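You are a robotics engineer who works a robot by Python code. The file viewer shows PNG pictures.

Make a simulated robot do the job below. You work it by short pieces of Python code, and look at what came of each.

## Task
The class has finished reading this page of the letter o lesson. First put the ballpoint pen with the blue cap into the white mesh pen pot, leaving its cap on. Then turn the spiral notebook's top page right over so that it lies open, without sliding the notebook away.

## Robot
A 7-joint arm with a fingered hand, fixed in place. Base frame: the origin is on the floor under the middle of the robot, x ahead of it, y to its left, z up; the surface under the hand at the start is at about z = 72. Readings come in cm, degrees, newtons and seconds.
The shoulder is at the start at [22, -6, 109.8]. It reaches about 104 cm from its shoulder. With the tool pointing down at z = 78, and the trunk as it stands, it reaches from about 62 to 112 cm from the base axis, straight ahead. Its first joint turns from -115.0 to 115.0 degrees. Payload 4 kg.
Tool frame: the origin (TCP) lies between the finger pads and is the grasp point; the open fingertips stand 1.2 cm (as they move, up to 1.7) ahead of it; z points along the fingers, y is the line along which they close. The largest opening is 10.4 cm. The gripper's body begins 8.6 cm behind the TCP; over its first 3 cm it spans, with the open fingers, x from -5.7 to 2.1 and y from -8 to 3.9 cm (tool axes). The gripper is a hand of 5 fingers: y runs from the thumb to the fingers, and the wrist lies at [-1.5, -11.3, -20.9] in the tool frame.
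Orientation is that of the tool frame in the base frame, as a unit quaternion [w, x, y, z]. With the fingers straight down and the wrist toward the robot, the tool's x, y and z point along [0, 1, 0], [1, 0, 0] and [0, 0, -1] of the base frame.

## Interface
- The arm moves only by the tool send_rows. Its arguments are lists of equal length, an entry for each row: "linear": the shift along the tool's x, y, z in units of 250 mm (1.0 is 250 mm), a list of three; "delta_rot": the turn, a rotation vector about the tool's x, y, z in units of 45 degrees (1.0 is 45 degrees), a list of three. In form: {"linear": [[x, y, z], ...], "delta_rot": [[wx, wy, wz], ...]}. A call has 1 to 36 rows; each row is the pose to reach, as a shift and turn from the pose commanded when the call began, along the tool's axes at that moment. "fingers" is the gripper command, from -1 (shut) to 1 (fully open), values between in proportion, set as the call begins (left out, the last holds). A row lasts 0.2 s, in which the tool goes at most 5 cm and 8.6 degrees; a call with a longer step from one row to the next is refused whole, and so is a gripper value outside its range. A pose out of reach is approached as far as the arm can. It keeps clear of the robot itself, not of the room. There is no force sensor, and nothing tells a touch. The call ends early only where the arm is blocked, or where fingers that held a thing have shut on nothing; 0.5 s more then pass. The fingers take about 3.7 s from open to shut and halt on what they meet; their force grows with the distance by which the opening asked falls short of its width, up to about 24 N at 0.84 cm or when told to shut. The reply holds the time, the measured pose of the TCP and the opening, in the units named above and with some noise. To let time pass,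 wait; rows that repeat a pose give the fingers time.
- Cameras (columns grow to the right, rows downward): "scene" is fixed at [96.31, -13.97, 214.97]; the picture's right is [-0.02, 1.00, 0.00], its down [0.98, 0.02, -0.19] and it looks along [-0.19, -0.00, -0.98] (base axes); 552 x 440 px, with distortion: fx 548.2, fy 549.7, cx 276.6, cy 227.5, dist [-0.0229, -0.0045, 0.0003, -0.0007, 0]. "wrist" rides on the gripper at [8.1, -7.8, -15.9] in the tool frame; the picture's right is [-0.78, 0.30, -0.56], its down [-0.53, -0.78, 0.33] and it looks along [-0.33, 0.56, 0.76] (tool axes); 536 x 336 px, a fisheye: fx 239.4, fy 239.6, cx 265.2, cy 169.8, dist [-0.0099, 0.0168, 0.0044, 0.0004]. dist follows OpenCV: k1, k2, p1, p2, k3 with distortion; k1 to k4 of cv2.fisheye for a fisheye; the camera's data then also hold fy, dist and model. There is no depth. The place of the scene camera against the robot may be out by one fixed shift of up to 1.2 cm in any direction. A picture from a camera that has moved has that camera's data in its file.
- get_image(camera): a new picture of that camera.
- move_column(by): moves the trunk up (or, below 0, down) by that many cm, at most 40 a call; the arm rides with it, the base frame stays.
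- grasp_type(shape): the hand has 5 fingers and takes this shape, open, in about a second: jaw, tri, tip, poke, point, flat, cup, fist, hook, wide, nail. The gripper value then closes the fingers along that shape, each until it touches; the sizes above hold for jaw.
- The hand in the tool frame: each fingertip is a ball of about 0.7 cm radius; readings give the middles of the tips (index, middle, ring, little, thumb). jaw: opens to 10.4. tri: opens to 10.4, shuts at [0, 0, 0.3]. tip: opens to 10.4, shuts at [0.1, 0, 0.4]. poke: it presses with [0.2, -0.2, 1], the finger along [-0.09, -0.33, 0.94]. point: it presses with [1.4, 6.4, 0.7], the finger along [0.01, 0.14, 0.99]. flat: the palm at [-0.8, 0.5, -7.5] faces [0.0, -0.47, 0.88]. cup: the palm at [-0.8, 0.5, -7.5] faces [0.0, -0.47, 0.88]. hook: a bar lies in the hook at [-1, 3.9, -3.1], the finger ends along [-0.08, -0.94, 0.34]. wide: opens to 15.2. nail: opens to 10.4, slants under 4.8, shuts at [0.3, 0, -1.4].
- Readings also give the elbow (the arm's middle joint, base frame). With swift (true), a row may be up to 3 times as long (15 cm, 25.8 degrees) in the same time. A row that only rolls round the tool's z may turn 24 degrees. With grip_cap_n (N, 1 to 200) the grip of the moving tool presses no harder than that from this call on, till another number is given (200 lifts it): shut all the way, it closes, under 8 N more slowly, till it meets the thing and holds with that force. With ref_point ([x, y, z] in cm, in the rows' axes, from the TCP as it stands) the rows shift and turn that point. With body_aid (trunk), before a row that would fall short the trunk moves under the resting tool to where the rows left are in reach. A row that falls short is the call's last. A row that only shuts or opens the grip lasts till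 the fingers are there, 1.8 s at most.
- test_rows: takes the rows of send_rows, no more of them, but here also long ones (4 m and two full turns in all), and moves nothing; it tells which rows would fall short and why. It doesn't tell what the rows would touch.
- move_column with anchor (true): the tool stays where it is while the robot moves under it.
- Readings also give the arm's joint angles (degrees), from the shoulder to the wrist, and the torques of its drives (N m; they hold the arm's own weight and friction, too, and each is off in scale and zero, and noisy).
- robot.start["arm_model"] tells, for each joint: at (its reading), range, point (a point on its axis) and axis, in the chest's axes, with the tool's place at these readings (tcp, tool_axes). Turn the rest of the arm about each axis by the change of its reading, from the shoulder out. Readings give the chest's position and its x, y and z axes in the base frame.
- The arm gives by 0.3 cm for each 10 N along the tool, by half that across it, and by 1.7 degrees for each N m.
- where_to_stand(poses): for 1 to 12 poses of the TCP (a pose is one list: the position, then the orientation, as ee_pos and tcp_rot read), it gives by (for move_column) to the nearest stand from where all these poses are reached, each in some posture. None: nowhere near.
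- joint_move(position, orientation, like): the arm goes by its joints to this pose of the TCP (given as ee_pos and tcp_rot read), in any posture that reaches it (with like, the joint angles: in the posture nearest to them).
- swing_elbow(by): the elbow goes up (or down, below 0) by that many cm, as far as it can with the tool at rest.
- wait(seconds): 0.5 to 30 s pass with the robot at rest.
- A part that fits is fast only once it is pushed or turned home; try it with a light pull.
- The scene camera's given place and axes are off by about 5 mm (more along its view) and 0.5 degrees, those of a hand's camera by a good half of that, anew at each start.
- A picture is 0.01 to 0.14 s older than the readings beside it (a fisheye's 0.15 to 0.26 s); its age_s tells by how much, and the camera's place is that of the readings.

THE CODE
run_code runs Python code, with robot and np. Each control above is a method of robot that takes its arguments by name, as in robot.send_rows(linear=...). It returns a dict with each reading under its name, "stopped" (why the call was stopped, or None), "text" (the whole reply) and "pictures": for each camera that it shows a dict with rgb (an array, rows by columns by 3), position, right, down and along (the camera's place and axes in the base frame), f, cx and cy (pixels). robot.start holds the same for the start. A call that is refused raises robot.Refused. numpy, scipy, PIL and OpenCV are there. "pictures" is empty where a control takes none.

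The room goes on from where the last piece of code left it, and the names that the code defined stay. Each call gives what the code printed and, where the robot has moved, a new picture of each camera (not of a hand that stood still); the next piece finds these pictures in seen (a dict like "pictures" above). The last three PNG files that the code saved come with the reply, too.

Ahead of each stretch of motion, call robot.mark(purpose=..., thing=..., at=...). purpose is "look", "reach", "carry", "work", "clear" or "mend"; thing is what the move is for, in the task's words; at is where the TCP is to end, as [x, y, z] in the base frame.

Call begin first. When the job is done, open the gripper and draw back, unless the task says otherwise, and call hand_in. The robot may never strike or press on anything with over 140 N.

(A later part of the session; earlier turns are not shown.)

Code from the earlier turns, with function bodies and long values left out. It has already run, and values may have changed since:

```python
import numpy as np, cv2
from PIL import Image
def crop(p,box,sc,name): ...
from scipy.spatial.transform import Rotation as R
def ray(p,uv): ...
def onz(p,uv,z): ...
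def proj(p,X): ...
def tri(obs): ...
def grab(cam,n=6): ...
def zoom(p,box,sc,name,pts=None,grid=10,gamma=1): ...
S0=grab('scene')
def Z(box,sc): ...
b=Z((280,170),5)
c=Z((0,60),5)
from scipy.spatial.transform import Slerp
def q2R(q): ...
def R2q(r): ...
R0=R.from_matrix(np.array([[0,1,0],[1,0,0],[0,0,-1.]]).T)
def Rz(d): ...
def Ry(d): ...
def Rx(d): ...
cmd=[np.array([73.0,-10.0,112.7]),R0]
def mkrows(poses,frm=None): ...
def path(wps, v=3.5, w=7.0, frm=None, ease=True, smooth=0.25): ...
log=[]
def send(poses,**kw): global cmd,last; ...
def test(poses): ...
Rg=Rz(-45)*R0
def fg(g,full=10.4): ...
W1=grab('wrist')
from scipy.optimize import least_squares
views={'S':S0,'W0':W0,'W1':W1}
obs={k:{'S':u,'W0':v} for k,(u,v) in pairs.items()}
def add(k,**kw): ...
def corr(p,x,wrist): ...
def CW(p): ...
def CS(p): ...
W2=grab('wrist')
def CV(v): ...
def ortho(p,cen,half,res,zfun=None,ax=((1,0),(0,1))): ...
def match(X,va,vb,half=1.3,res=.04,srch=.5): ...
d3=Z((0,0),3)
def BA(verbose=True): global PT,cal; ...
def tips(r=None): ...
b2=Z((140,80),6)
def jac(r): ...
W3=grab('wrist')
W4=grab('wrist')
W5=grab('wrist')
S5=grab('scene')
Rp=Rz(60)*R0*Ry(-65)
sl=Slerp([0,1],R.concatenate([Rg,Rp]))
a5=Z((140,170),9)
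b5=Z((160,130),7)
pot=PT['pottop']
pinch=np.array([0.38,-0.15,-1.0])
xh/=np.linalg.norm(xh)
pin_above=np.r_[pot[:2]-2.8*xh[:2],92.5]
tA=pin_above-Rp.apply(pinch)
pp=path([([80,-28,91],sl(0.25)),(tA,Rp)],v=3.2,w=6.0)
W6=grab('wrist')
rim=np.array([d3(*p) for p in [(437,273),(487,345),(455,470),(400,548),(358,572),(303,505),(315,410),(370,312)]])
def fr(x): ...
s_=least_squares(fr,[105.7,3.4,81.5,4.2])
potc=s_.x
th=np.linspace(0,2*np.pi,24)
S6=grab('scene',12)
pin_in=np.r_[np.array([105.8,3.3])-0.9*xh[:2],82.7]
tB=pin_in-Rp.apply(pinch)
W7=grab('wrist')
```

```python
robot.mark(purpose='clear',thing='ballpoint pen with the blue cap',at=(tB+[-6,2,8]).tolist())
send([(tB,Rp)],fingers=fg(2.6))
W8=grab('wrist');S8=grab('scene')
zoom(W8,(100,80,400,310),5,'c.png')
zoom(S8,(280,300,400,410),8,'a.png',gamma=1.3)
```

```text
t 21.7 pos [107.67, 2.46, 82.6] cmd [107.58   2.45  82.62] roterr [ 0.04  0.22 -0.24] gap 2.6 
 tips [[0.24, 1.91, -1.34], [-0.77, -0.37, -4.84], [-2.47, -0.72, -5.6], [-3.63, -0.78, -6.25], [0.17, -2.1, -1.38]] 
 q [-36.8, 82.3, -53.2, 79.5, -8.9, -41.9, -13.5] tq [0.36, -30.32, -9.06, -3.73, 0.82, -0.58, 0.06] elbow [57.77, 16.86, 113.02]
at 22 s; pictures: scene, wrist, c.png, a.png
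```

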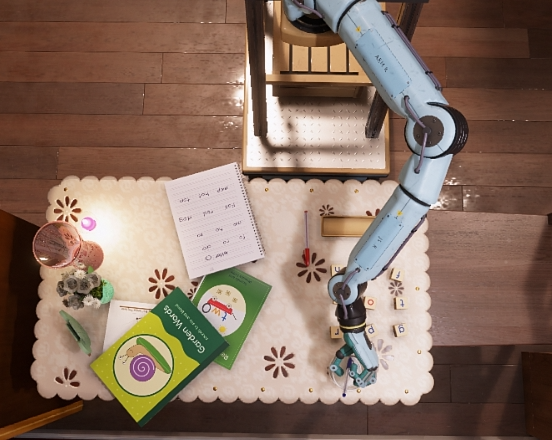

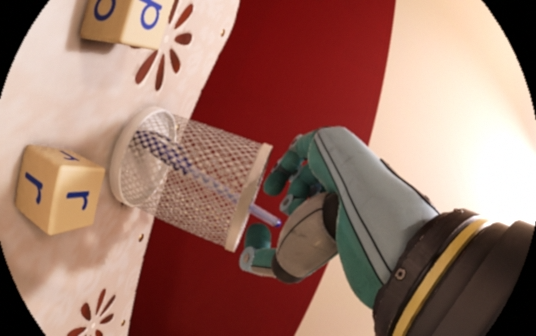

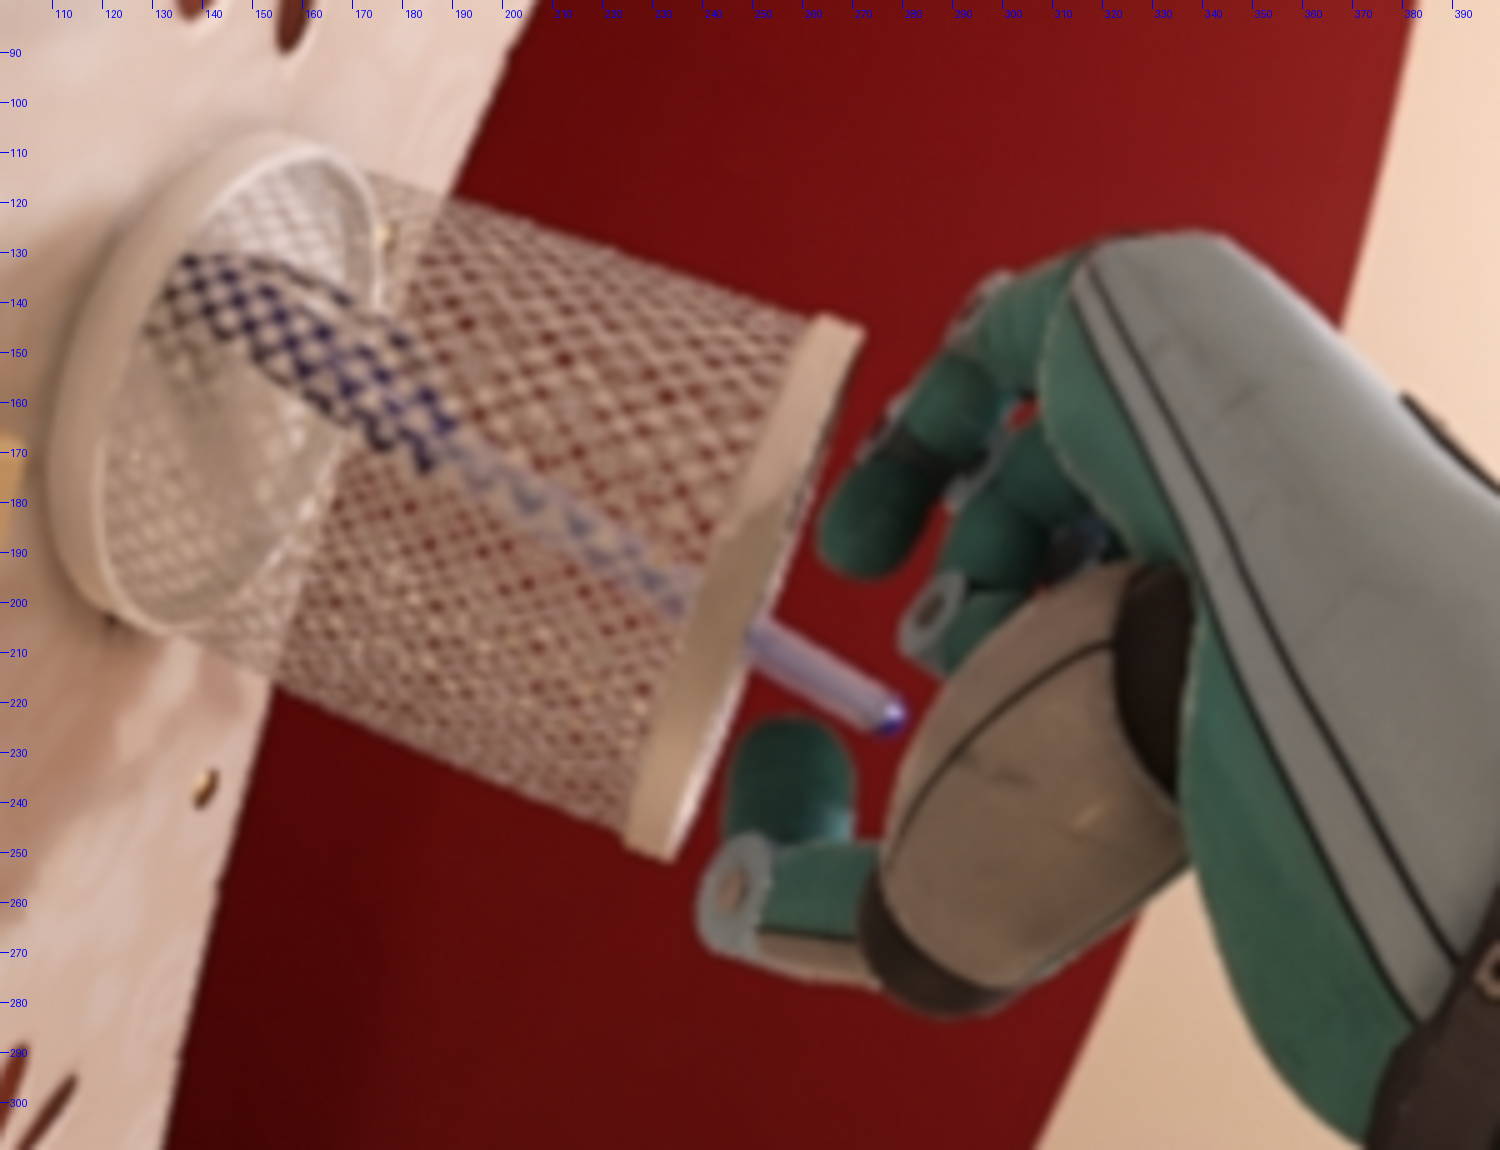

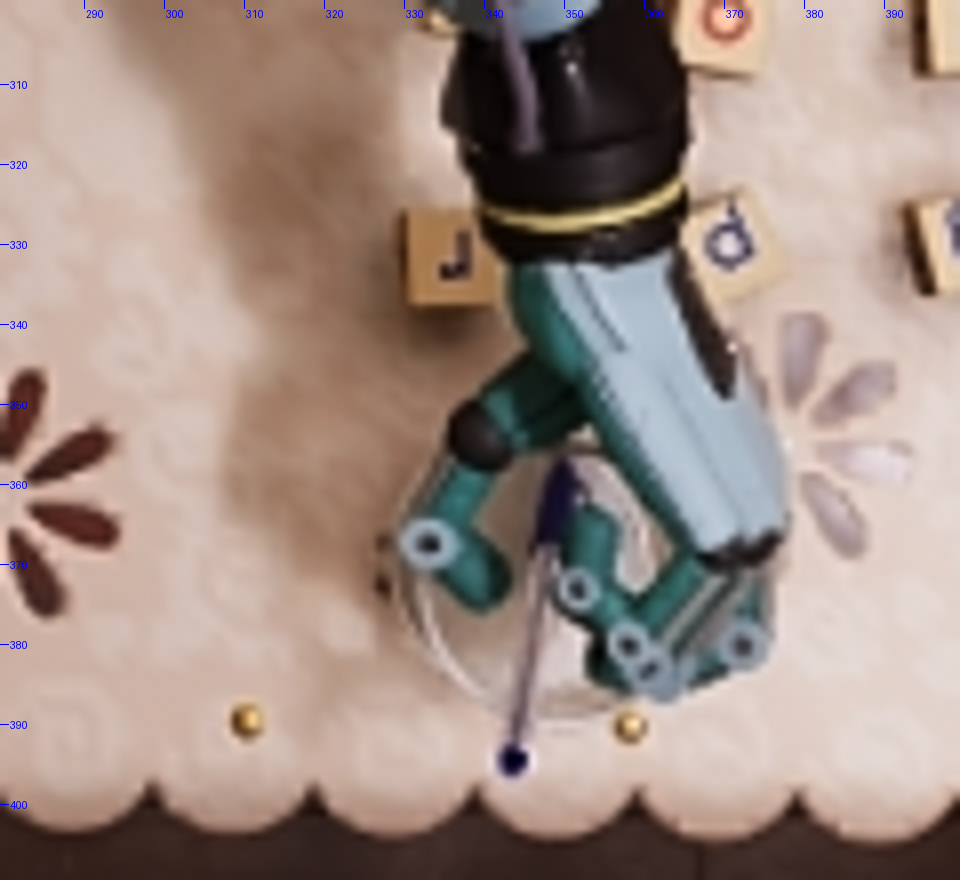

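```python
def refit(p,ref='W2',keys=('twO','bl1','bl2','bl3','fl6','O','rod','wletter','wro','wfo','wmo','who','sun')):
    views['Wt']=p; U=[];X=[]
    for k in keys:
        if ref not in obs[k]: continue
        x=onz(CV(ref),obs[k][ref],PT[k][2]); u0=proj(CV('Wt'),x)
        if not(15<u0[0]<520 and 15<u0[1]<321): continue
        uv,sc=match(x,ref,'Wt',half=2.5 if k=='fl6' else 0.8 if k in('O','wto') else 1.3)
        if sc>.75: U.append(uv);X.append(PT[k])
    del views['Wt']; U=np.array(U);X=np.array(X); q=CW(p)
    s=least_squares(lambda x:np.r_[((proj(corr(q,x,1),X)-U)/.3).ravel(),x/[.06,.06,.06,.15,.15,.15]],np.zeros(6),loss='soft_l1')
    print('refit',len(U),s.x,np.abs(s.fun[:-6]*.3).mean()); return corr(q,s.x,1)
F2,F3,F4,F5,F1=[refit(p) for p in (W2,W3,W4,W5,W1)]
uu=PT['c4']-PT['c1'];L=np.linalg.norm(uu[:2]);uu[2]=0;uu/=L;nn=np.array([-uu[1],uu[0],0]);print(uu,nn,L)
C1=PT['c1'].copy()
def NB(u,n,z): return np.r_[(C1+u*uu+n*nn)[:2],z]
def toNB(X): X=np.array(X); return np.stack([(X-C1)@uu,(X-C1)@nn,X[...,2]],-1)
for k in ['O','rod','hot','fox','wletter','wro','wfo','wmo','who','wto','nbcorner','c1','c4','penend','capbase','captip']: print(k,toNB(PT[k]))
zf=lambda X,Y:73.3+0.02*((X-C1[0])*uu[0]+(Y-C1[1])*uu[1]-13.4)
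ims=[ortho(p,NB(13.4,2,73.3),(15.5,4),.03,zf,(uu,nn)) for p in (F1,F2,F3,F4,F5,CS(S6))]
for im in ims: im[::8,int(round(2/.03))]=(0,0,255)
Image.fromarray((255*(np.hstack(ims)/255.)**2).astype(np.uint8)).save('a.png')
def tool_ray(p,r,uv,xp):
    Rr=q2R(r['tcp_rot']); o=Rr.inv().apply(p['position']-r['ee_pos']); d=Rr.inv().apply(ray(p,uv)); return o+d*(xp-o[0])/d[0]
for nm,uv,xs in [('itip',b2(790,654),(.3,)),('iDIP',b2(840,560),(.3,.5,.7)),('iPIP',b2(940,420),(.6,.9,1.2)),('mDIP',b2(872,735),(-.1,-.3,-.5)),('tIP',b2(643,1040),(1,1.3))]:
    print(nm,[tool_ray(CW(W2),log[1],uv,x) for x in xs])
a8=Z((280,300),8)
for nm,uv,xs in [('tIP',a8(428,543),(-.6,)),('iPIP',a8(744,645),(0,)),('lDIP',a8(577,590),(-4.5,)),('lPIP',a8(630,645),(-5,)),('rPIP',a8(650,667),(-3.5,)),('itip',a8(610,655),(.2,))]:
    print(nm,[tool_ray(CS(S8),last,uv,x) for x in xs])
```

```text
refit 13 [ 0.01  0.04 -0.02 -0.01  0.03 -0.02] 0.04299046929211524
refit 12 [-0.   -0.03 -0.02 -0.06  0.04  0.04] 0.0325868922112722
refit 12 [-0.   -0.    0.2  -0.02 -0.08  0.07] 0.1342080623631349
refit 13 [-0.06  0.03  0.22  0.1  -0.02  0.04] 0.14307669996934563
refit 13 [-0.02 -0.    0.07  0.03 -0.06 -0.04] 0.06847767296087316
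[0.96 0.29 0.  ] [-0.29  0.96  0.  ] 26.786220682528658
O [22.69  5.98 73.61]
rod [10.99  8.99 73.07]
hot [ 5.92  9.13 72.97]
fox [10.86 14.93 73.17]
wletter [22.84  9.53 73.35]
wro [19.95 11.39 73.06]
wfo [19.81 15.86 73.12]
wmo [15.97 15.61 72.98]
who [16.3  10.48 73.12]
wto [16.32  5.34 73.16]
nbcorner [26.59 20.03 73.45]
c1 [ 0.    0.   73.44]
c4 [26.79 -0.   73.85]
penend [ 8.5  -0.91 73.31]
capbase [17.23  3.83 73.88]
captip [21.32  5.97 74.04]
itip [array([ 0.3 ,  1.9 , -1.27])]
iDIP [array([ 0.3 ,  3.29, -1.79]), array([ 0.5 ,  3.  , -2.17]), array([ 0.7 ,  2.72, -2.54])]
iPIP [array([ 0.6 ,  4.6 , -3.81]), array([ 0.9 ,  4.1 , -4.31]), array([ 1.2 ,  3.61, -4.81])]
mDIP [array([-0.1 ,  0.31, -3.2 ]), array([-0.3 ,  0.51, -2.88]), array([-0.5 ,  0.71, -2.56])]
tIP [array([ 1.  , -4.04, -2.25]), array([ 1.3 , -4.2 , -2.84])]
tIP [array([-0.6 , -4.05, -1.47])]
iPIP [array([ 0.  ,  5.15, -3.55])]
lDIP [array([-4.5 , -0.41, -4.42])]
lPIP [array([-5.  ,  1.53, -4.06])]
rPIP [array([-3.5 ,  2.6 , -3.09])]
itip [array([ 0.2 ,  2.17, -1.02])]
at 22 s; pictures: a.png
```

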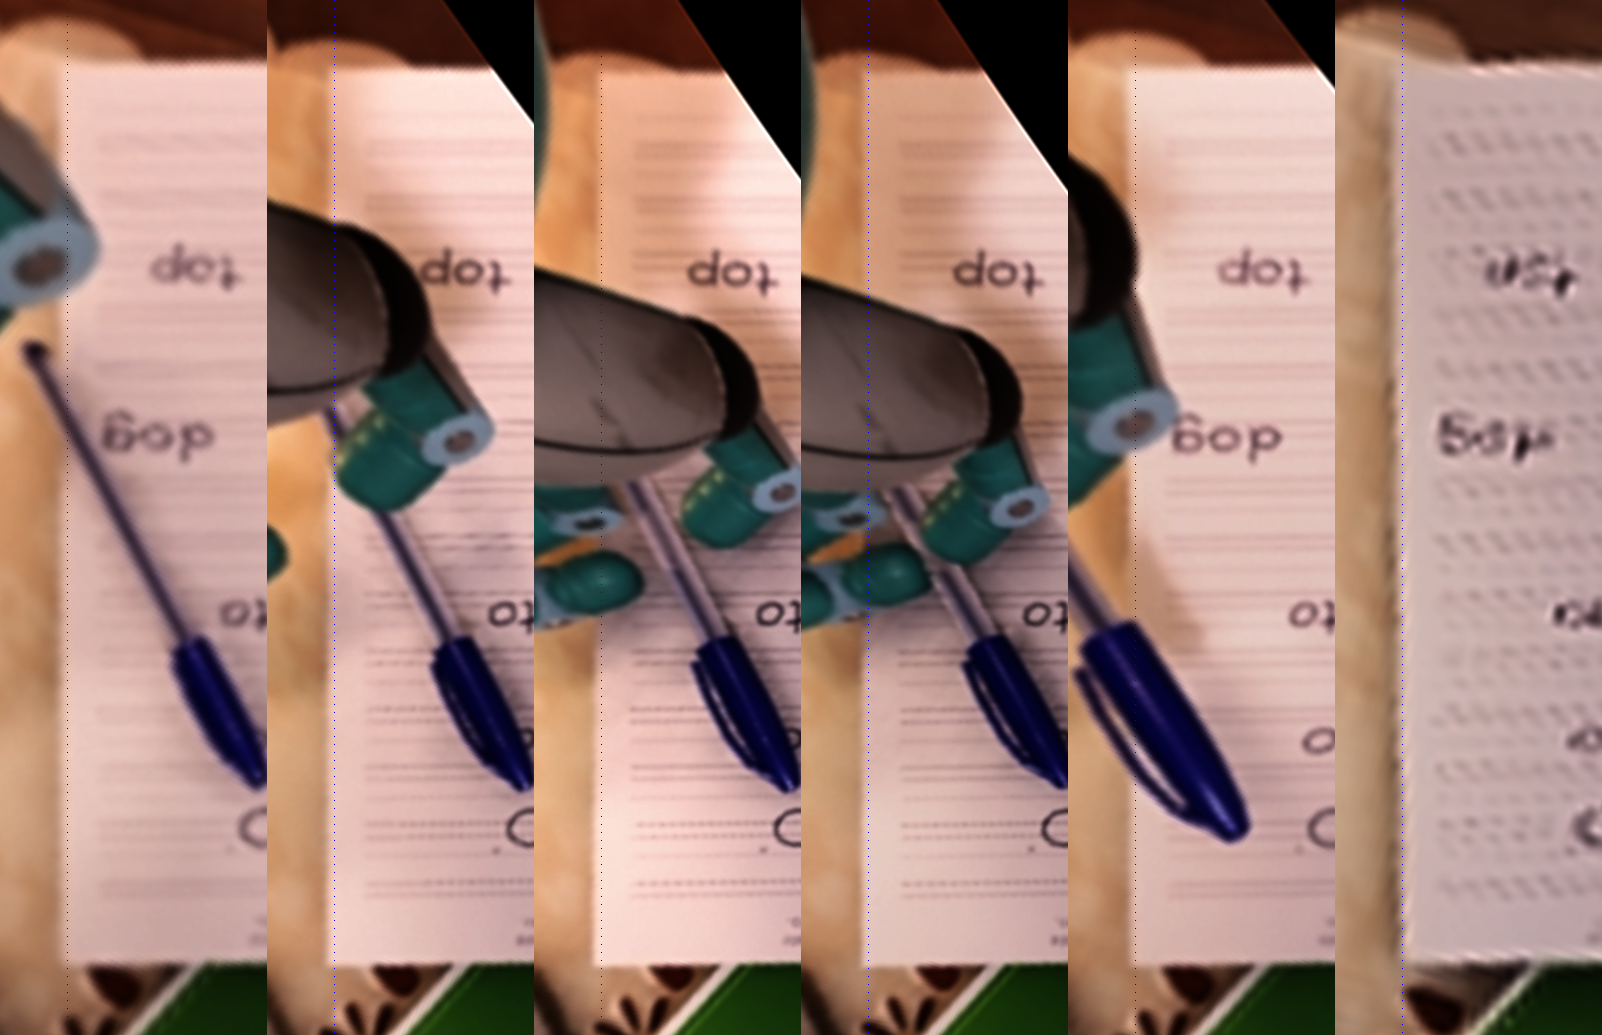

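```python
from scipy.ndimage import gaussian_filter1d as gf
def edge(p,u0,u1,n0=0,hw=1.0):
    im=ortho(p,NB((u0+u1)/2,n0,73.3),((u1-u0)/2,hw),.01,zf,(uu,nn)).astype(float)
    pr=im[...,2].mean(0); g=gf(pr,4,order=1); return round(n0+(g[10:-10].argmax()+10)*.01-hw,2)
for nm,p in zip('12345SS',(F1,F2,F3,F4,F5,CS(S0),CS(S6))):
    print(nm,toNB(p['position']),[edge(p,u,u+1.5) for u in (.5,2,9.5,12,18.5,21,23,25)])
def edgeu(p,u0,n0,n1,sg):
    im=ortho(p,NB(u0,(n0+n1)/2,73.3),(1,(n1-n0)/2),.01,zf,(uu,nn)).astype(float)
    pr=im[...,2].mean(1); g=sg*gf(pr,4,order=1); return round(u0+(g[10:-10].argmax()+10)*.01-1,2)
for nm,p in zip('12345',(F1,F2,F3,F4,F5)):
    print(nm,[float(edgeu(p,0,n,n+.6,1)) for n in (.1,.7,2,3,4)],[float(edgeu(p,26.8,n,n+.6,-1)) for n in (.1,.7,2,3,5,7,9,12,15,18)])
ims=[ortho(p,NB(2,2.5,73.3),(3.5,3.5),.02,zf,(uu,nn)) for p in (F2,F3,F4,F5)]
ims2=[ortho(p,NB(24.5,2.5,73.3),(3.5,3.5),.02,zf,(uu,nn)) for p in (F2,F3,F4,F5)]
Image.fromarray((255*(np.vstack([np.hstack(ims),np.hstack(ims2)])/255.)**2.5).astype(np.uint8)).save('a.png')
```

```text
1 [ 17.32  13.83 106.32] [np.float64(-0.22), np.float64(-0.21), np.float64(0.34), np.float64(-0.19), np.float64(-0.19), np.float64(-0.17), np.float64(-0.18), np.float64(-0.17)]
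2 [17.48 12.91 92.59] [np.float64(-0.13), np.float64(-0.14), np.float64(0.16), np.float64(-0.19), np.float64(-0.19), np.float64(-0.18), np.float64(-0.19), np.float64(-0.2)]
3 [17.74 12.87 88.88] [np.float64(-0.07), np.float64(-0.08), np.float64(0.22), np.float64(0.68), np.float64(-0.18), np.float64(-0.2), np.float64(-0.21), np.float64(-0.22)]
4 [17.82 12.71 88.73] [np.float64(-0.14), np.float64(-0.14), np.float64(0.22), np.float64(-0.11), np.float64(-0.16), np.float64(-0.16), np.float64(-0.17), np.float64(-0.17)]
5 [17.89 12.69 97.35] [np.float64(-0.24), np.float64(-0.21), np.float64(0.54), np.float64(-0.17), np.float64(0.17), np.float64(-0.17), np.float64(-0.15), np.float64(-0.15)]
S [ 46.3   18.37 214.28] [np.float64(-0.24), np.float64(-0.28), np.float64(0.42), np.float64(-0.18), np.float64(-0.16), np.float64(-0.1), np.float64(-0.11), np.float64(-0.08)]
S [ 46.3   18.37 214.28] [np.float64(-0.25), np.float64(-0.29), np.float64(-0.19), np.float64(-0.17), np.float64(-0.1), np.float64(-0.03), np.float64(-0.06), np.float64(-0.01)]
1 [-0.3, -0.24, -0.3, -0.28, -0.31] [26.84, 26.88, 26.87, 26.8, 26.81, 26.77, 26.74, 26.68, 26.61, 26.55]
2 [-0.9, -0.8, -0.15, -0.11, -0.1] [26.87, 26.86, 26.87, 26.81, 26.8, 26.76, 26.72, 26.66, 26.58, 26.52]
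3 [-0.53, -0.42, -0.02, 0.02, 0.51] [26.88, 26.87, 26.87, 26.82, 26.8, 26.76, 26.71, 26.65, 26.57, 25.9]
4 [-0.52, -0.42, -0.02, 0.0, 0.86] [26.89, 26.87, 26.88, 26.83, 26.8, 26.76, 26.71, 26.65, 26.56, 25.9]
5 [-0.11, -0.9, -0.17, -0.15, -0.16] [26.86, 26.87, 26.87, 26.81, 26.8, 26.76, 26.73, 26.66, 26.58, 26.52]
at 22 s; pictures: a.png
```

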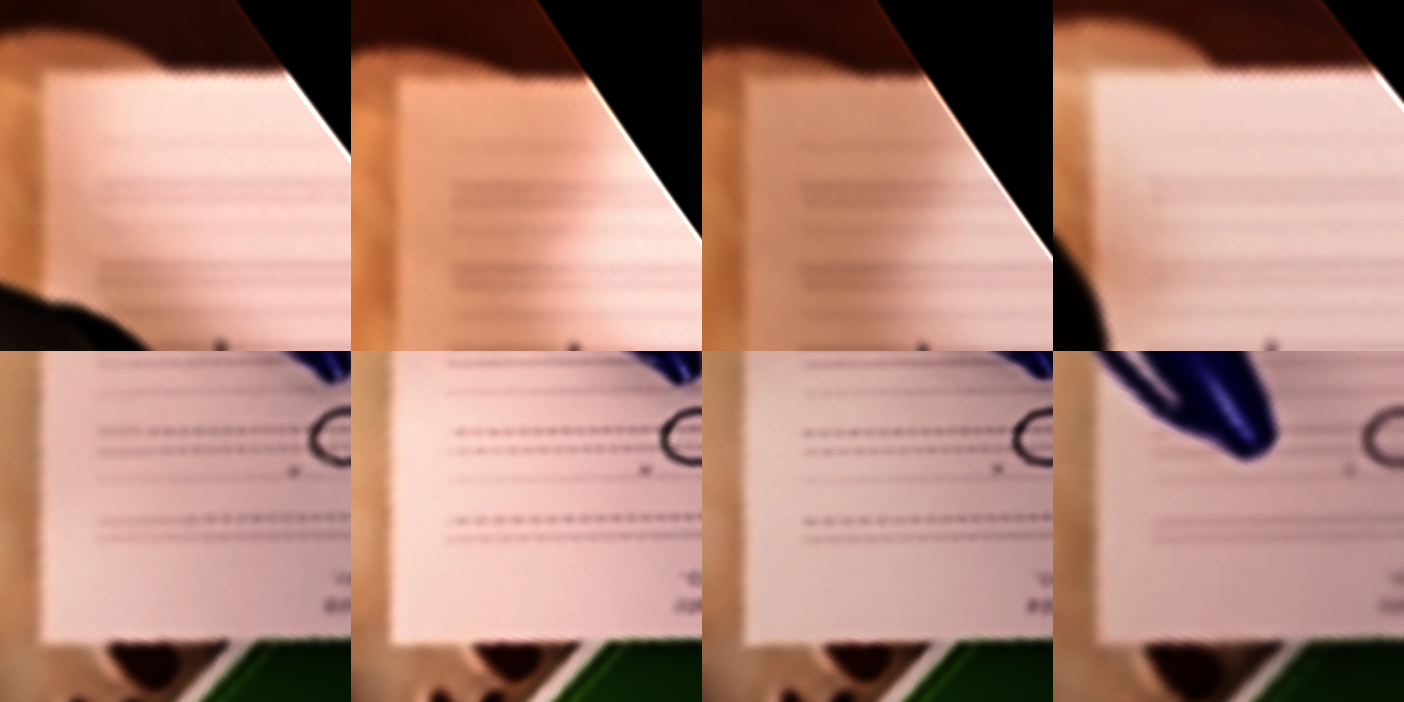

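```python
yawN=np.degrees(np.arctan2(uu[1],uu[0]))
def RT(tau,dy=0):
    # y toward the free edge (tilted down by tau), x along the spine
    return Rz(yawN-90+dy)*R0*Rx(tau)
print(RT(20).as_matrix().T, uu, nn)
DY=4
M=RT(20,DY); print('x.n',M.apply([1,0,0])@nn)
hov=NB(15,1.5,83)
sl=Slerp([0,1],R.concatenate([Rp,M]))
pp=path([(tB+[-5,1.5,6],Rp),([88,-14,92],sl(.4)),(hov,M)],v=3.8,w=7.5,smooth=.5)
print(len(pp)); test(pp+[(NB(15,2,74.5),M),(NB(15,2,79),RT(55,DY)),(NB(15,9,89),RT(45)),(NB(15,20,91),RT(10)),(NB(15,32,85),RT(-30))])
print(np.array([np.r_[p,p+r.apply([8.1,-7.8,-15.9])] for p,r in pp]))
print(tri([(CS(S0),(57,244)),(CW(W1),d3(1128,343))]), tri([(CS(S0),(77,291)),(CW(W1),d3(1000,190))]))
```

```text
[[ 0.96  0.29 -0.  ]
 [ 0.27 -0.9  -0.34]
 [-0.1   0.33 -0.94]] [0.96 0.29 0.  ] [-0.29  0.96  0.  ]
x.n 0.06975647374412546
24
every row is in reach
fingertips at the last pose, as now bent (base frame): [[63.7, -10.1, 87.1], [61.6, -6.7, 88.9], [59.8, -6.6, 89.5], [58.6, -6.5, 90.0], [62.6, -6.7, 85.1]]
[[106.75   2.69  83.62  87.41   4.86  82.99]
 [105.09   3.19  85.6   85.75   5.35  84.98]
 [102.87   3.12  87.8   83.59   5.84  87.3 ]
 [100.88   1.8   88.99  81.85   5.94  88.84]
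 [ 99.05  -0.4   89.44  80.56   5.69  89.92]
 [ 97.22  -2.65  89.86  79.49   5.32  91.1 ]
 [ 95.4   -4.89  90.29  78.63   4.79  92.41]
 [ 93.58  -7.14  90.71  77.96   4.08  93.82]
 [ 91.75  -9.38  91.13  77.46   3.16  95.31]
 [ 89.93 -11.63  91.55  77.09   2.02  96.87]
 [ 88.24 -13.81  91.66  76.99   0.69  98.17]
 [ 86.75 -15.91  91.28  77.18  -0.81  99.01]
 [ 85.41 -17.94  90.54  77.58  -2.52  99.51]
 [ 84.08 -19.96  89.79  78.03  -4.51  99.98]
 [ 82.75 -21.99  89.04  78.48  -6.77 100.41]
 [ 81.41 -24.01  88.29  78.91  -9.3  100.8 ]
 [ 80.08 -26.04  87.54  79.29 -12.1  101.11]
 [ 78.75 -28.07  86.79  79.58 -15.15 101.34]
 [ 77.42 -30.09  86.04  79.77 -18.44 101.46]
 [ 76.08 -32.12  85.29  79.82 -21.94 101.46]
 [ 74.75 -34.15  84.54  79.71 -25.63 101.33]
 [ 73.42 -36.17  83.79  79.43 -29.48 101.06]
 [ 72.48 -37.59  83.26  79.12 -32.25 100.78]
 [ 72.02 -38.3   83.    78.92 -33.66 100.61]]
(array([ 78.07, -63.51,  92.43]), [array([0. , 0.2]), array([0.2, 0.2])]) (array([ 88.14, -58.67,  91.6 ]), [array([-1. , -1.5]), array([-2. , -1.4])])
at 22 s; pictures: scene, wrist
```

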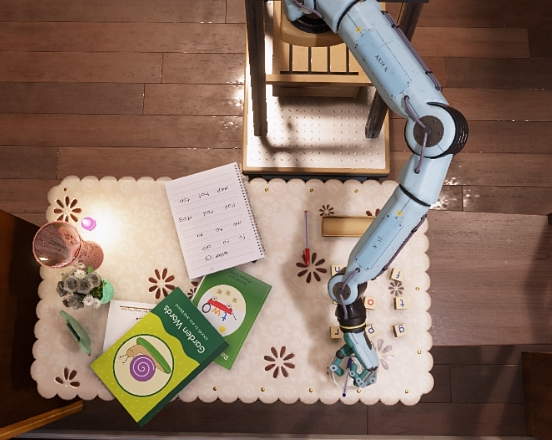

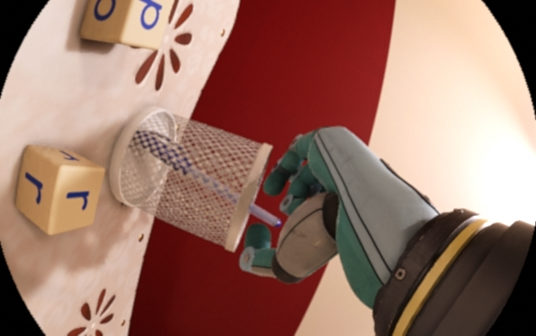

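```python
robot.mark(purpose='reach',thing="spiral notebook's top page",at=NB(15,2,74.8).tolist())
send(pp,fingers=fg(8.0))
r=robot.grasp_type(shape='jaw'); last=r; print(r['text'])
S9=grab('scene');W9=grab('wrist')
zoom(S9,(280,300,400,410),8,'a.png',gamma=1.3)
zoom(W9,(0,0,536,336),3,'c.png',gamma=1.3,grid=20,pts=proj(CW(W9),np.array(list(PT.values()))))
```

```text
t 27.1 pos [71.98, -38.39, 83.13] cmd [ 72.02 -38.3   83.  ] roterr [-0.03  0.27  0.02] gap 7.89 
 tips [[0.06, 4.72, 0.43], [-0.77, -0.37, -4.84], [-2.47, -0.72, -5.6], [-3.63, -0.78, -6.25], [-0.03, -4.82, 0.37]] 
 q [15.9, 47.4, -22.3, 103.9, 18.2, 18.1, 23.3] tq [0.64, -26.07, -3.1, -5.53, 0.06, -0.43, -0.02] elbow [54.14, -16.56, 136.02]
time: 28.0
ee_pos: [71.97, -38.4, 83.13]
tcp_rot: [-0.171, 0.969, 0.177, -0.029]
finger_gap: 9.45
shape: jaw
fingertips: [[0.67, 5.8, 0.29], [-1.1, 5.6, 0.41], [-2.7, 5.29, 0.17], [-4.34, 4.85, -1.47], [-0.05, -5.87, 0.06]]
joint angles: [15.9, 47.4, -22.3, 104.0, 18.2, 18.1, 23.3]
joint torques: [0.13, -25.86, -3.31, -6.13, -0.1, -0.45, 0.02]
elbow: [54.14, -16.56, 136.02]
trunk travel left (down, up): [-63.3, 27.7]
chest position: [22.1, -0.03, 109.78]
chest axes: [[1.0, 0.0, -0.001], [0.0, 1.0, 0.0007], [0.001, -0.0007, 1.0]]
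at 36 s; pictures: scene, wrist, a.png, c.png
```

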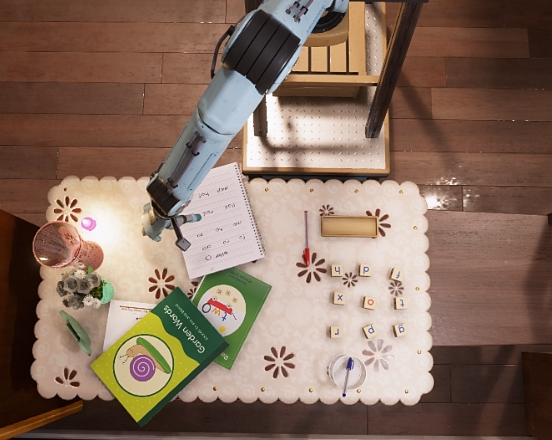

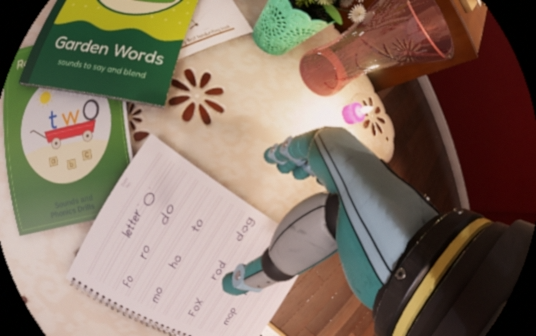

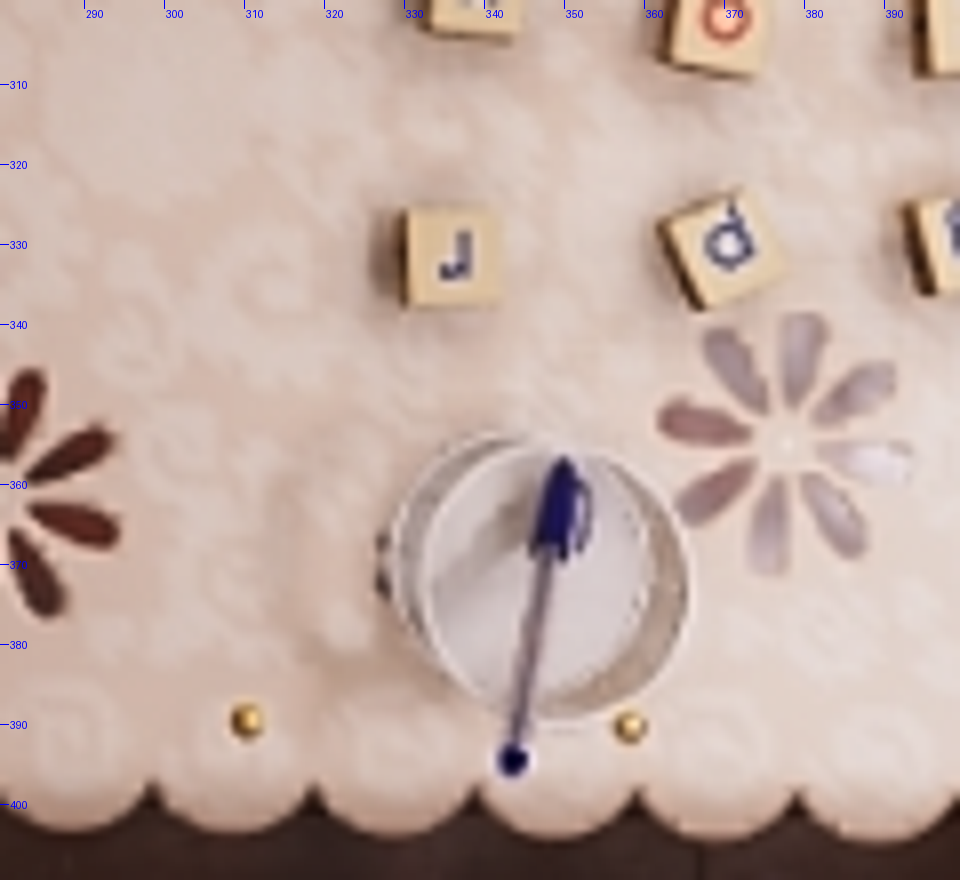

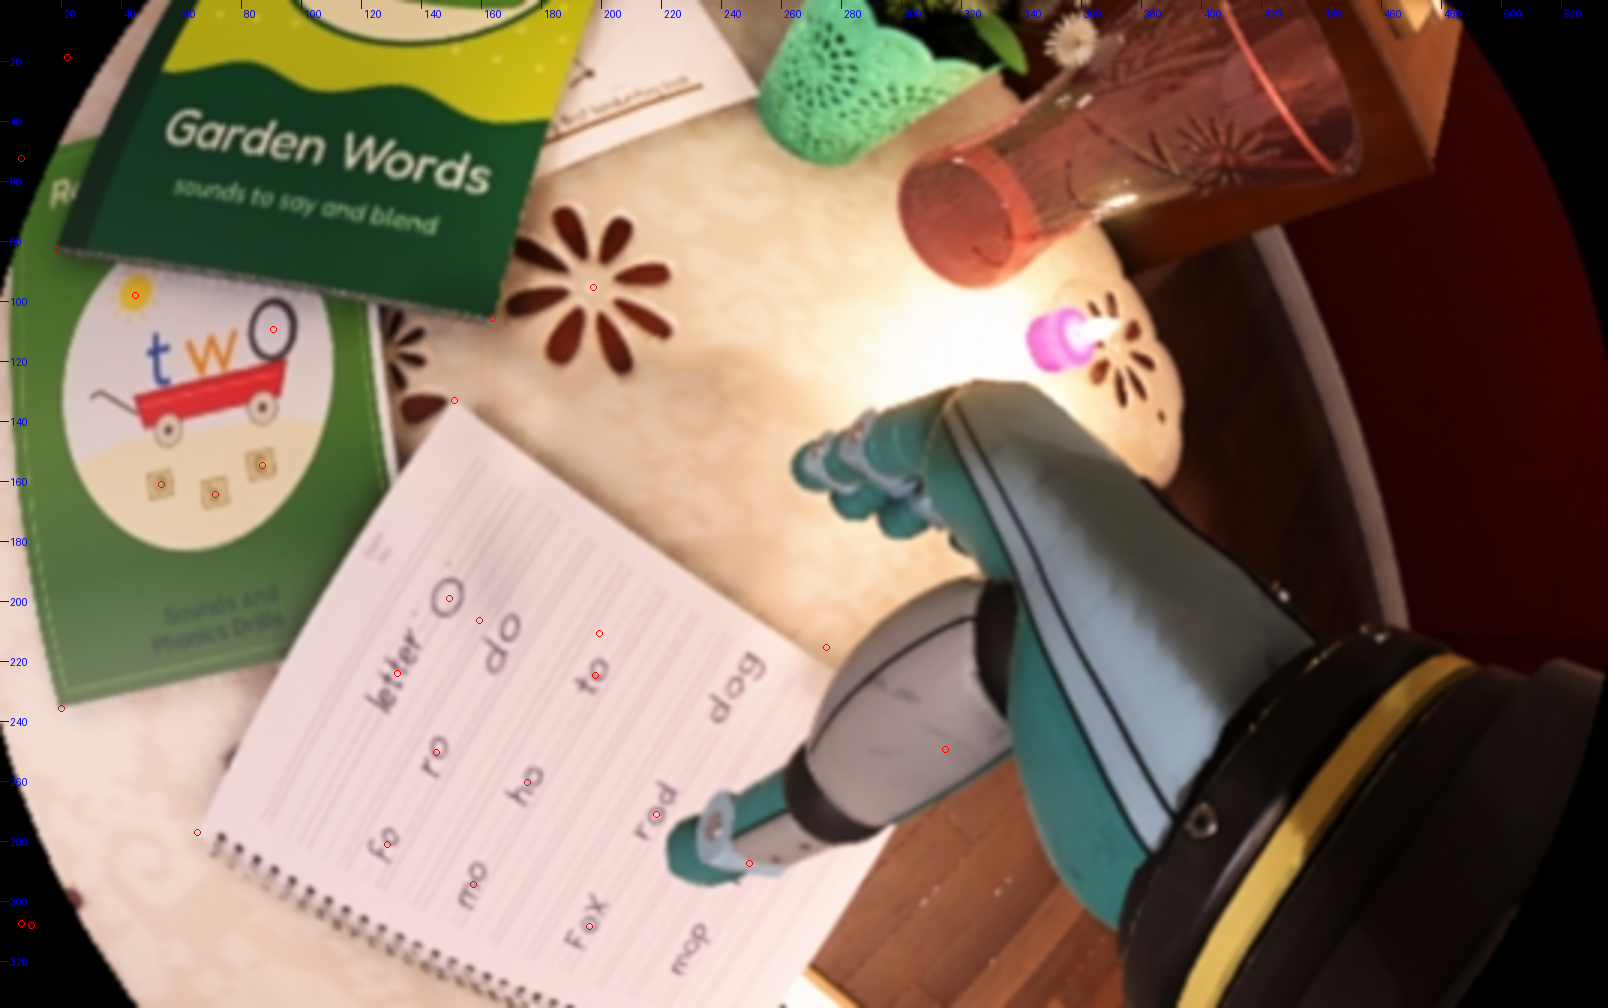

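```python
W9=grab('wrist',3); views['W9']=W9
for k in ['twO','bl1','bl2','bl3','fl6','O','rod','wletter','wro','wfo','wmo','who','wto']:
    X=onz(CV('W2'),obs[k]['W2'],PT[k][2]); uv,sc=match(X,'W2','W9',half=2.5 if k=='fl6' else 0.8 if k in('O','wto') else 1.3); print(k,round(float(sc),2),uv-proj(CV('W9'),PT[k]))
    if sc>.6: add(k,W9=uv)
del obs['c1']
BA(['c4','nbcorner','O','rod','hot','wto','fox','wletter','wro','wfo','wmo','who','twO','bl1','bl2','bl3'])
P=toNB(np.array([PT[k] for k in ['O','rod','wto','wletter','wro','wfo','wmo','who']]))
pl=np.linalg.lstsq(np.c_[np.ones(8),P[:,:2]],P[:,2],rcond=None)[0]; print('plane',pl.tolist())
zf=lambda X,Y:pl[0]+pl[1]*((X-C1[0])*uu[0]+(Y-C1[1])*uu[1])+pl[2]*((X-C1[0])*nn[0]+(Y-C1[1])*nn[1])
F9=refit(W9);F5=refit(W5)
for nm,p in zip('59S',(F5,F9,CS(S6))):
    print(nm,toNB(p['position']),[float(edge(p,u,u+1.5)) for u in (.5,2,9.5,12,15,18.5,21,23,25)])
im=ortho(F9,NB(13.4,10,73.3),(16,14),.03,zf,(uu,nn)); im[::8,int(round(4/.03))]=(0,0,255); im[::8,int(round(24/.03))]=(0,0,255)
Image.fromarray((255*(im/255.)**2).astype(np.uint8)).save('a.png')
```

```text
twO 0.98 [-0.18 -0.21]
bl1 0.98 [-0.34 -0.15]
bl2 0.96 [-0.45 -0.7 ]
bl3 0.87 [-0.52 -0.53]
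fl6 0.98 [-0.33 -0.23]
O 0.97 [-0.62 -0.43]
rod 0.69 [-0.71 -0.56]
wletter 0.96 [-0.6   0.68]
wro 0.96 [-0.52  1.11]
wfo 0.95 [-0.41  0.61]
wmo 0.94 [-0.47  0.51]
who 0.94 [-0.53  0.29]
wto 0.93 [-0.73  0.37]
cal [ 0.85  0.96  0.48  0.11  0.21 -0.21  0.23 -0.04 -0.17  0.35 -0.3  -0.35
 71.76] sd [0.69 0.77 0.22 0.31 0.27 0.11 0.09 0.08 0.08 0.11 0.11 0.12 0.11] rms 0.48529668619815647
nbcorner [ 77.8  -17.22  73.42] [0.09 0.07 0.21]
twO [ 90.94 -31.95  72.58] [0.09 0.06 0.12]
bl1 [ 88.88 -24.71  72.55] [0.09 0.05 0.12]
bl2 [ 87.1  -26.48  72.59] [0.09 0.05 0.13]
bl3 [ 86.74 -28.72  72.57] [0.09 0.05 0.12]
O [ 78.14 -31.81  73.56] [0.07 0.05 0.13]
c4 [ 83.78 -36.35  73.82] [0.1  0.08 0.16]
rod [ 66.03 -32.31  72.98] [0.08 0.07 0.17]
hot [ 61.15 -33.64  72.94] [0.1  0.11 0.32]
fox [ 64.2  -26.65  73.14] [0.09 0.08 0.29]
wletter [ 77.17 -28.34  73.52] [0.07 0.05 0.14]
wro [ 73.88 -27.4   73.4 ] [0.07 0.05 0.16]
wfo [ 72.49 -23.22  73.37] [0.07 0.06 0.19]
wmo [ 68.94 -24.55  73.21] [0.07 0.06 0.21]
who [ 70.71 -29.32  73.23] [0.07 0.06 0.17]
wto [ 72.2  -34.2   73.27] [0.07 0.06 0.14]
plane [72.52879757465288, 0.04612246671151882, -0.0046907194132873075]
refit 12 [ 0.03  0.01  0.   -0.04 -0.01  0.03] 0.07341298652113437
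refit 13 [-0.07  0.03  0.22  0.09 -0.02  0.03] 0.11928038613522701
5 [17.91 12.69 97.33] [-0.5, -0.45, 0.4, -0.27, -0.17, 0.14, -0.15, -0.1, -0.07]
9 [ 22.68   3.55 100.91] [-0.41, -0.9, -0.31, -0.26, -0.22, -0.17, -0.13, -0.1, -0.07]
S [ 46.33  18.38 214.32] [-0.35, -0.39, -0.25, -0.23, -0.16, -0.14, -0.06, -0.07, -0.02]
at 39 s; pictures: a.png
```

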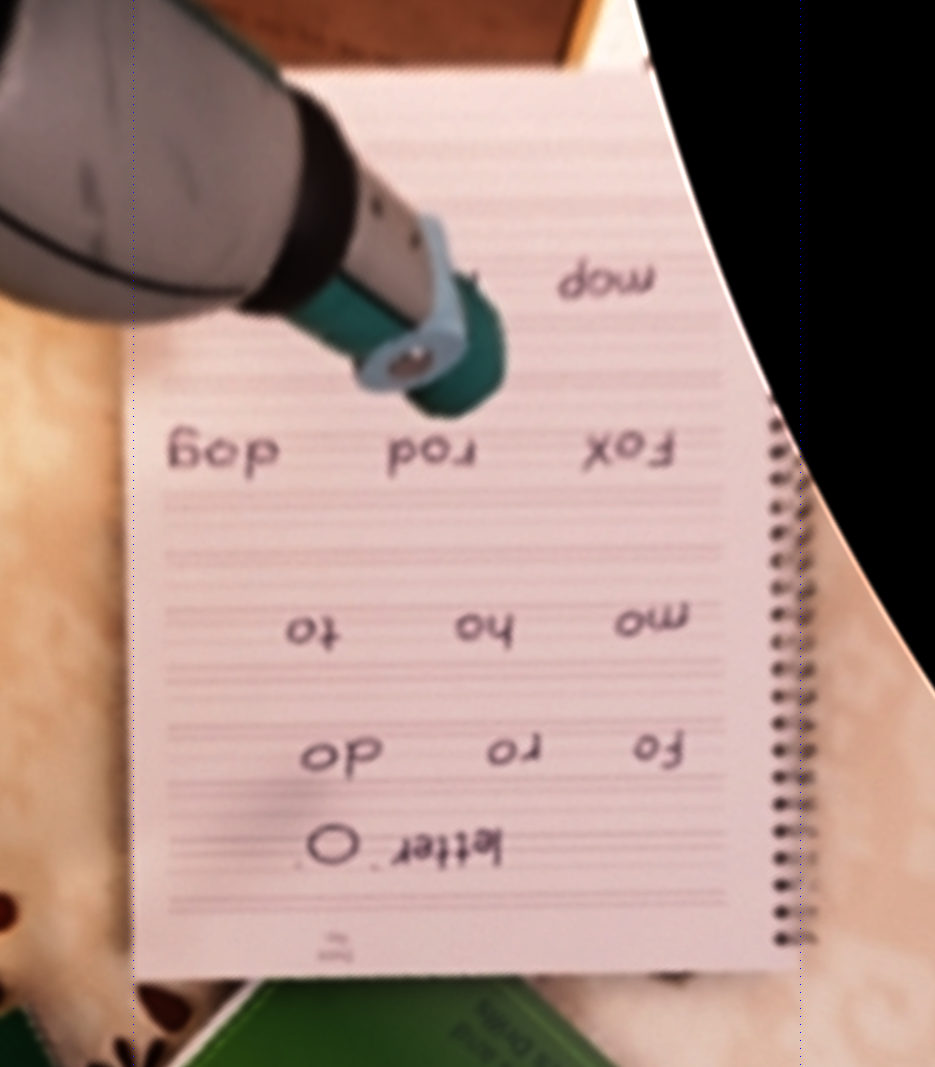

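```python
C1=NB(-0.5,-0.43,72.6); ang=np.radians(yawN)+0.0135
uu=np.array([np.cos(ang),np.sin(ang),0]);nn=np.array([-uu[1],uu[0],0]);yawN=np.degrees(ang)
pz=lambda u:72.56+0.043*u
zf=lambda X,Y:pz((X-C1[0])*uu[0]+(Y-C1[1])*uu[1])
M=RT(20,DY); U0=16.5
itip=np.array([0.6,3.7,0.7])
t_=NB(U0,-2.0,73.9)-M.apply(itip); print(toNB(t_))
send(path([(t_,M)],v=1.6),fingers=fg(6.0))
W10=grab('wrist',4); print(toNB(tips()))
zoom(W10,(170,100,370,300),6,'c.png',gamma=1.5,pts=proj(CW(W10),tips()))
```

```text
[15.68  1.19 75.82]
t 42.7 pos [72.12, -38.91, 75.75] cmd [ 72.32 -38.76  75.82] roterr [ 0.15  0.06 -0.13] gap 6.0 
 tips [[0.55, 3.71, 0.42], [-1.1, 3.74, 0.45], [-2.68, 3.82, 0.06], [-4.29, 4.02, -1.14], [-0.03, -3.84, 0.3]] 
 q [19.1, 55.3, -18.1, 101.1, 19.3, 12.4, 22.0] tq [0.45, -26.81, -2.69, -5.23, 0.01, -0.42, -0.06] elbow [56.72, -19.28, 131.08]
[[16.23 -2.18 74.08]
 [14.58 -2.32 74.04]
 [13.02 -2.64 74.37]
 [11.46 -3.35 75.43]
 [15.14  4.81 76.79]]
at 43 s; pictures: scene, wrist, c.png
```

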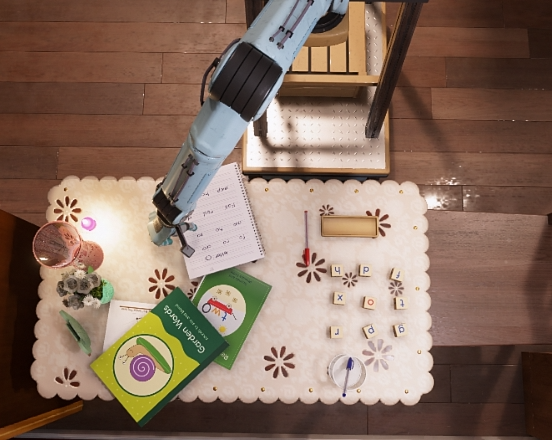

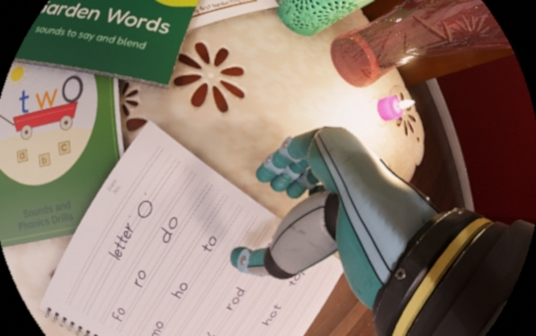

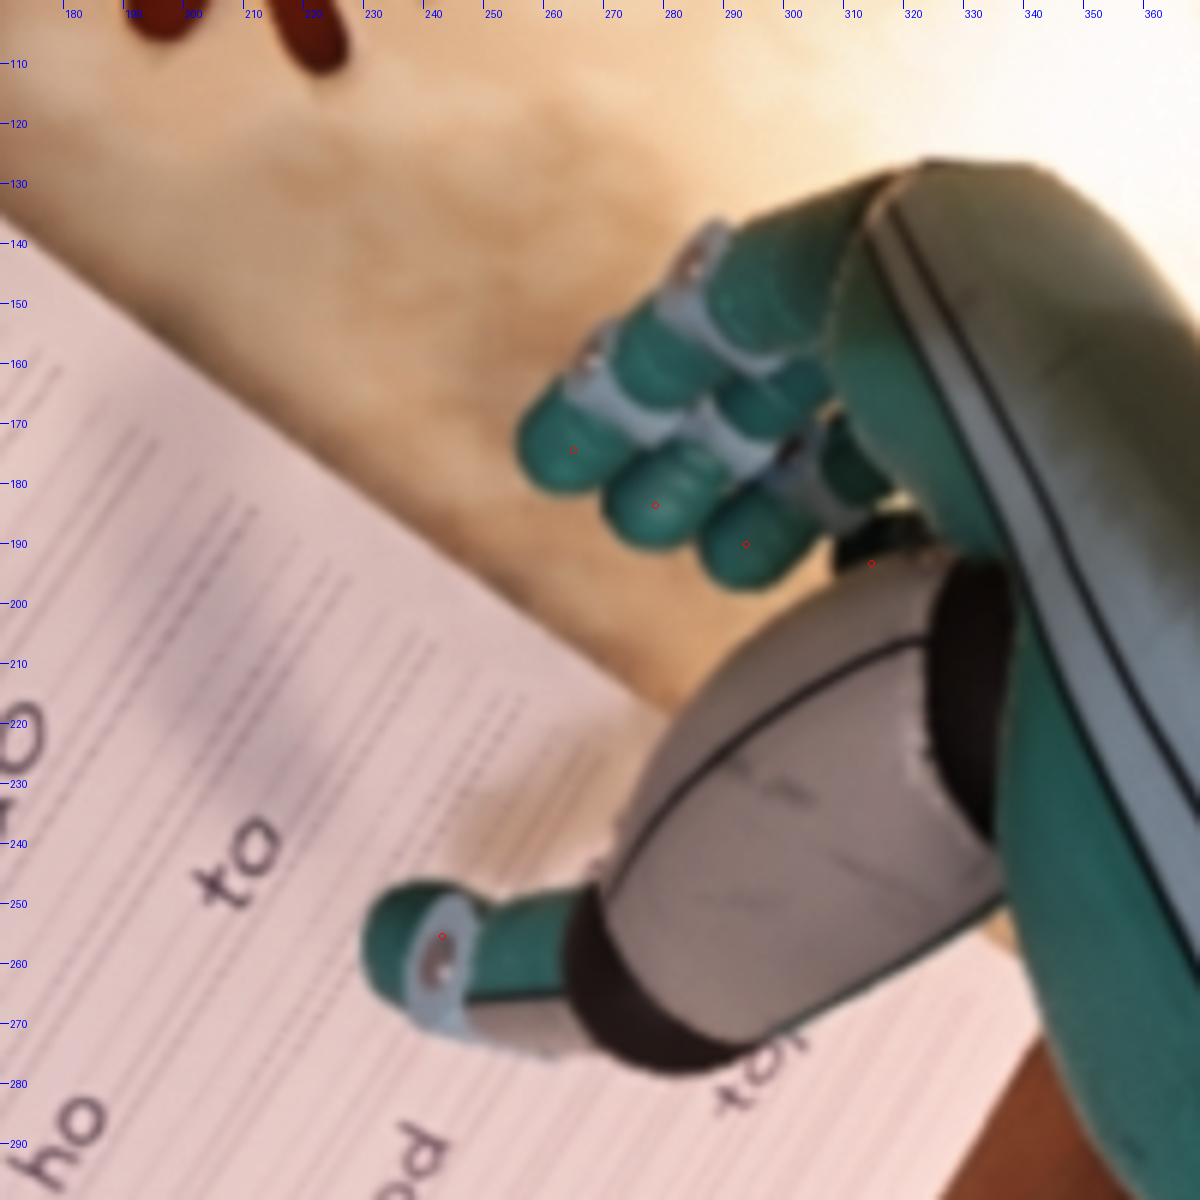

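```python
c10=Z((170,100),6)
KE=('twO','bl1','bl2','bl3','fl6','O','rod','wletter','wro','wfo','wmo','who','wto')
F10=refit(W10,'W9',KE)
itip=np.array([0.55,3.71,0.42]); dcam=np.linalg.norm(itip-[8.1,-7.8,-15.9])
ipx=c10(568,443)
X=F10['position']+ray(F10,ipx)*dcam; print('index by picture',toNB(X),'by command',toNB(cmd[0]+M.apply(itip)),'radius',52/6/239.4*dcam)
print([float(edge(F10,u,u+1.5,hw=.5)) for u in (12,15,18.5,21,23,25)])
off=toNB(X)-toNB(cmd[0]+M.apply(itip)); print(off)
def at(n,z,tau=20,dy=DY,u=U0): 
    Mx=RT(tau,dy); return (NB(u,n-off[1],z)-Mx.apply(itip),Mx)
send([at(-1.8,73.5),at(-1.5,72.95),at(-1.15,72.8),at(-0.9,72.8),at(-0.75,72.8)])
W11=grab('wrist',4); print(toNB(tips()))
zoom(W11,(170,100,370,300),6,'c.png',gamma=1.5,pts=proj(CW(W11),tips()))
def shift(p,keys=('O','wletter','wro','who','wto','rod')):
    F=refit(p,'W9',('twO','bl1','bl2','bl3','fl6')); views['Wt']=p
    for k in keys:
        uv,sc=match(onz(CV('W9'),obs[k]['W9'],PT[k][2]),'W9','Wt',half=.8 if k in('O','wto') else 1.3,srch=.8)
        if sc>.6: print(k,toNB(onz(F,uv,PT[k][2]))-toNB(PT[k]),round(float(sc),2))
    del views['Wt']; return F
shift(W10);F11=shift(W11); print(toNB(F11['position']+ray(F11,ipx)*dcam))
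```

```text
refit 11 [-0.   -0.11  0.05 -0.17  0.03 -0.09] 0.09284636800489081
index by picture [16.55 -2.3  74.29] by command [16.46 -2.11 74.16] radius 0.7729066029603959
[-0.01, -0.01, 0.0, 0.0, 0.0, 0.0]
[ 0.09 -0.19  0.13]
t 44.8 pos [71.81, -37.51, 74.49] cmd [ 71.9  -37.27  74.46] roterr [ 0.04  0.04 -0.12] gap 5.99 
 tips [[0.55, 3.71, 0.42], [-1.1, 3.74, 0.45], [-2.68, 3.82, 0.06], [-4.28, 4.04, -1.21], [-0.03, -3.84, 0.3]] 
 q [18.2, 56.1, -17.6, 102.8, 19.9, 10.1, 22.6] tq [0.03, -25.6, -2.48, -4.42, 0.05, -0.28, -0.01] elbow [57.32, -18.74, 130.6]
[[16.35 -0.76 72.82]
 [14.71 -0.89 72.78]
 [13.15 -1.21 73.12]
 [11.6  -1.97 74.24]
 [15.27  6.24 75.52]]
refit 5 [-0.   -0.11  0.03 -0.13 -0.   -0.11] 0.1307682985001392
O [0.01 0.02 0.  ] 0.95
wletter [0.   0.03 0.  ] 0.96
wro [-0.01  0.02  0.  ] 0.97
who [-0.02  0.03  0.  ] 0.96
wto [-0.02  0.03  0.  ] 0.95
rod [-0.01  0.03  0.  ] 0.64
refit 5 [ 0.01 -0.13  0.05 -0.17 -0.05 -0.05] 0.13305702997952693
O [0.02 0.04 0.  ] 0.95
wletter [0.02 0.04 0.  ] 0.97
wro [0.02 0.03 0.  ] 0.96
who [0.01 0.04 0.  ] 0.94
wto [-0.    0.06  0.  ] 0.94
rod [0.02 0.05 0.  ] 0.64
[16.59 -0.79 72.9 ]
at 45 s; pictures: scene, wrist, c.png
```

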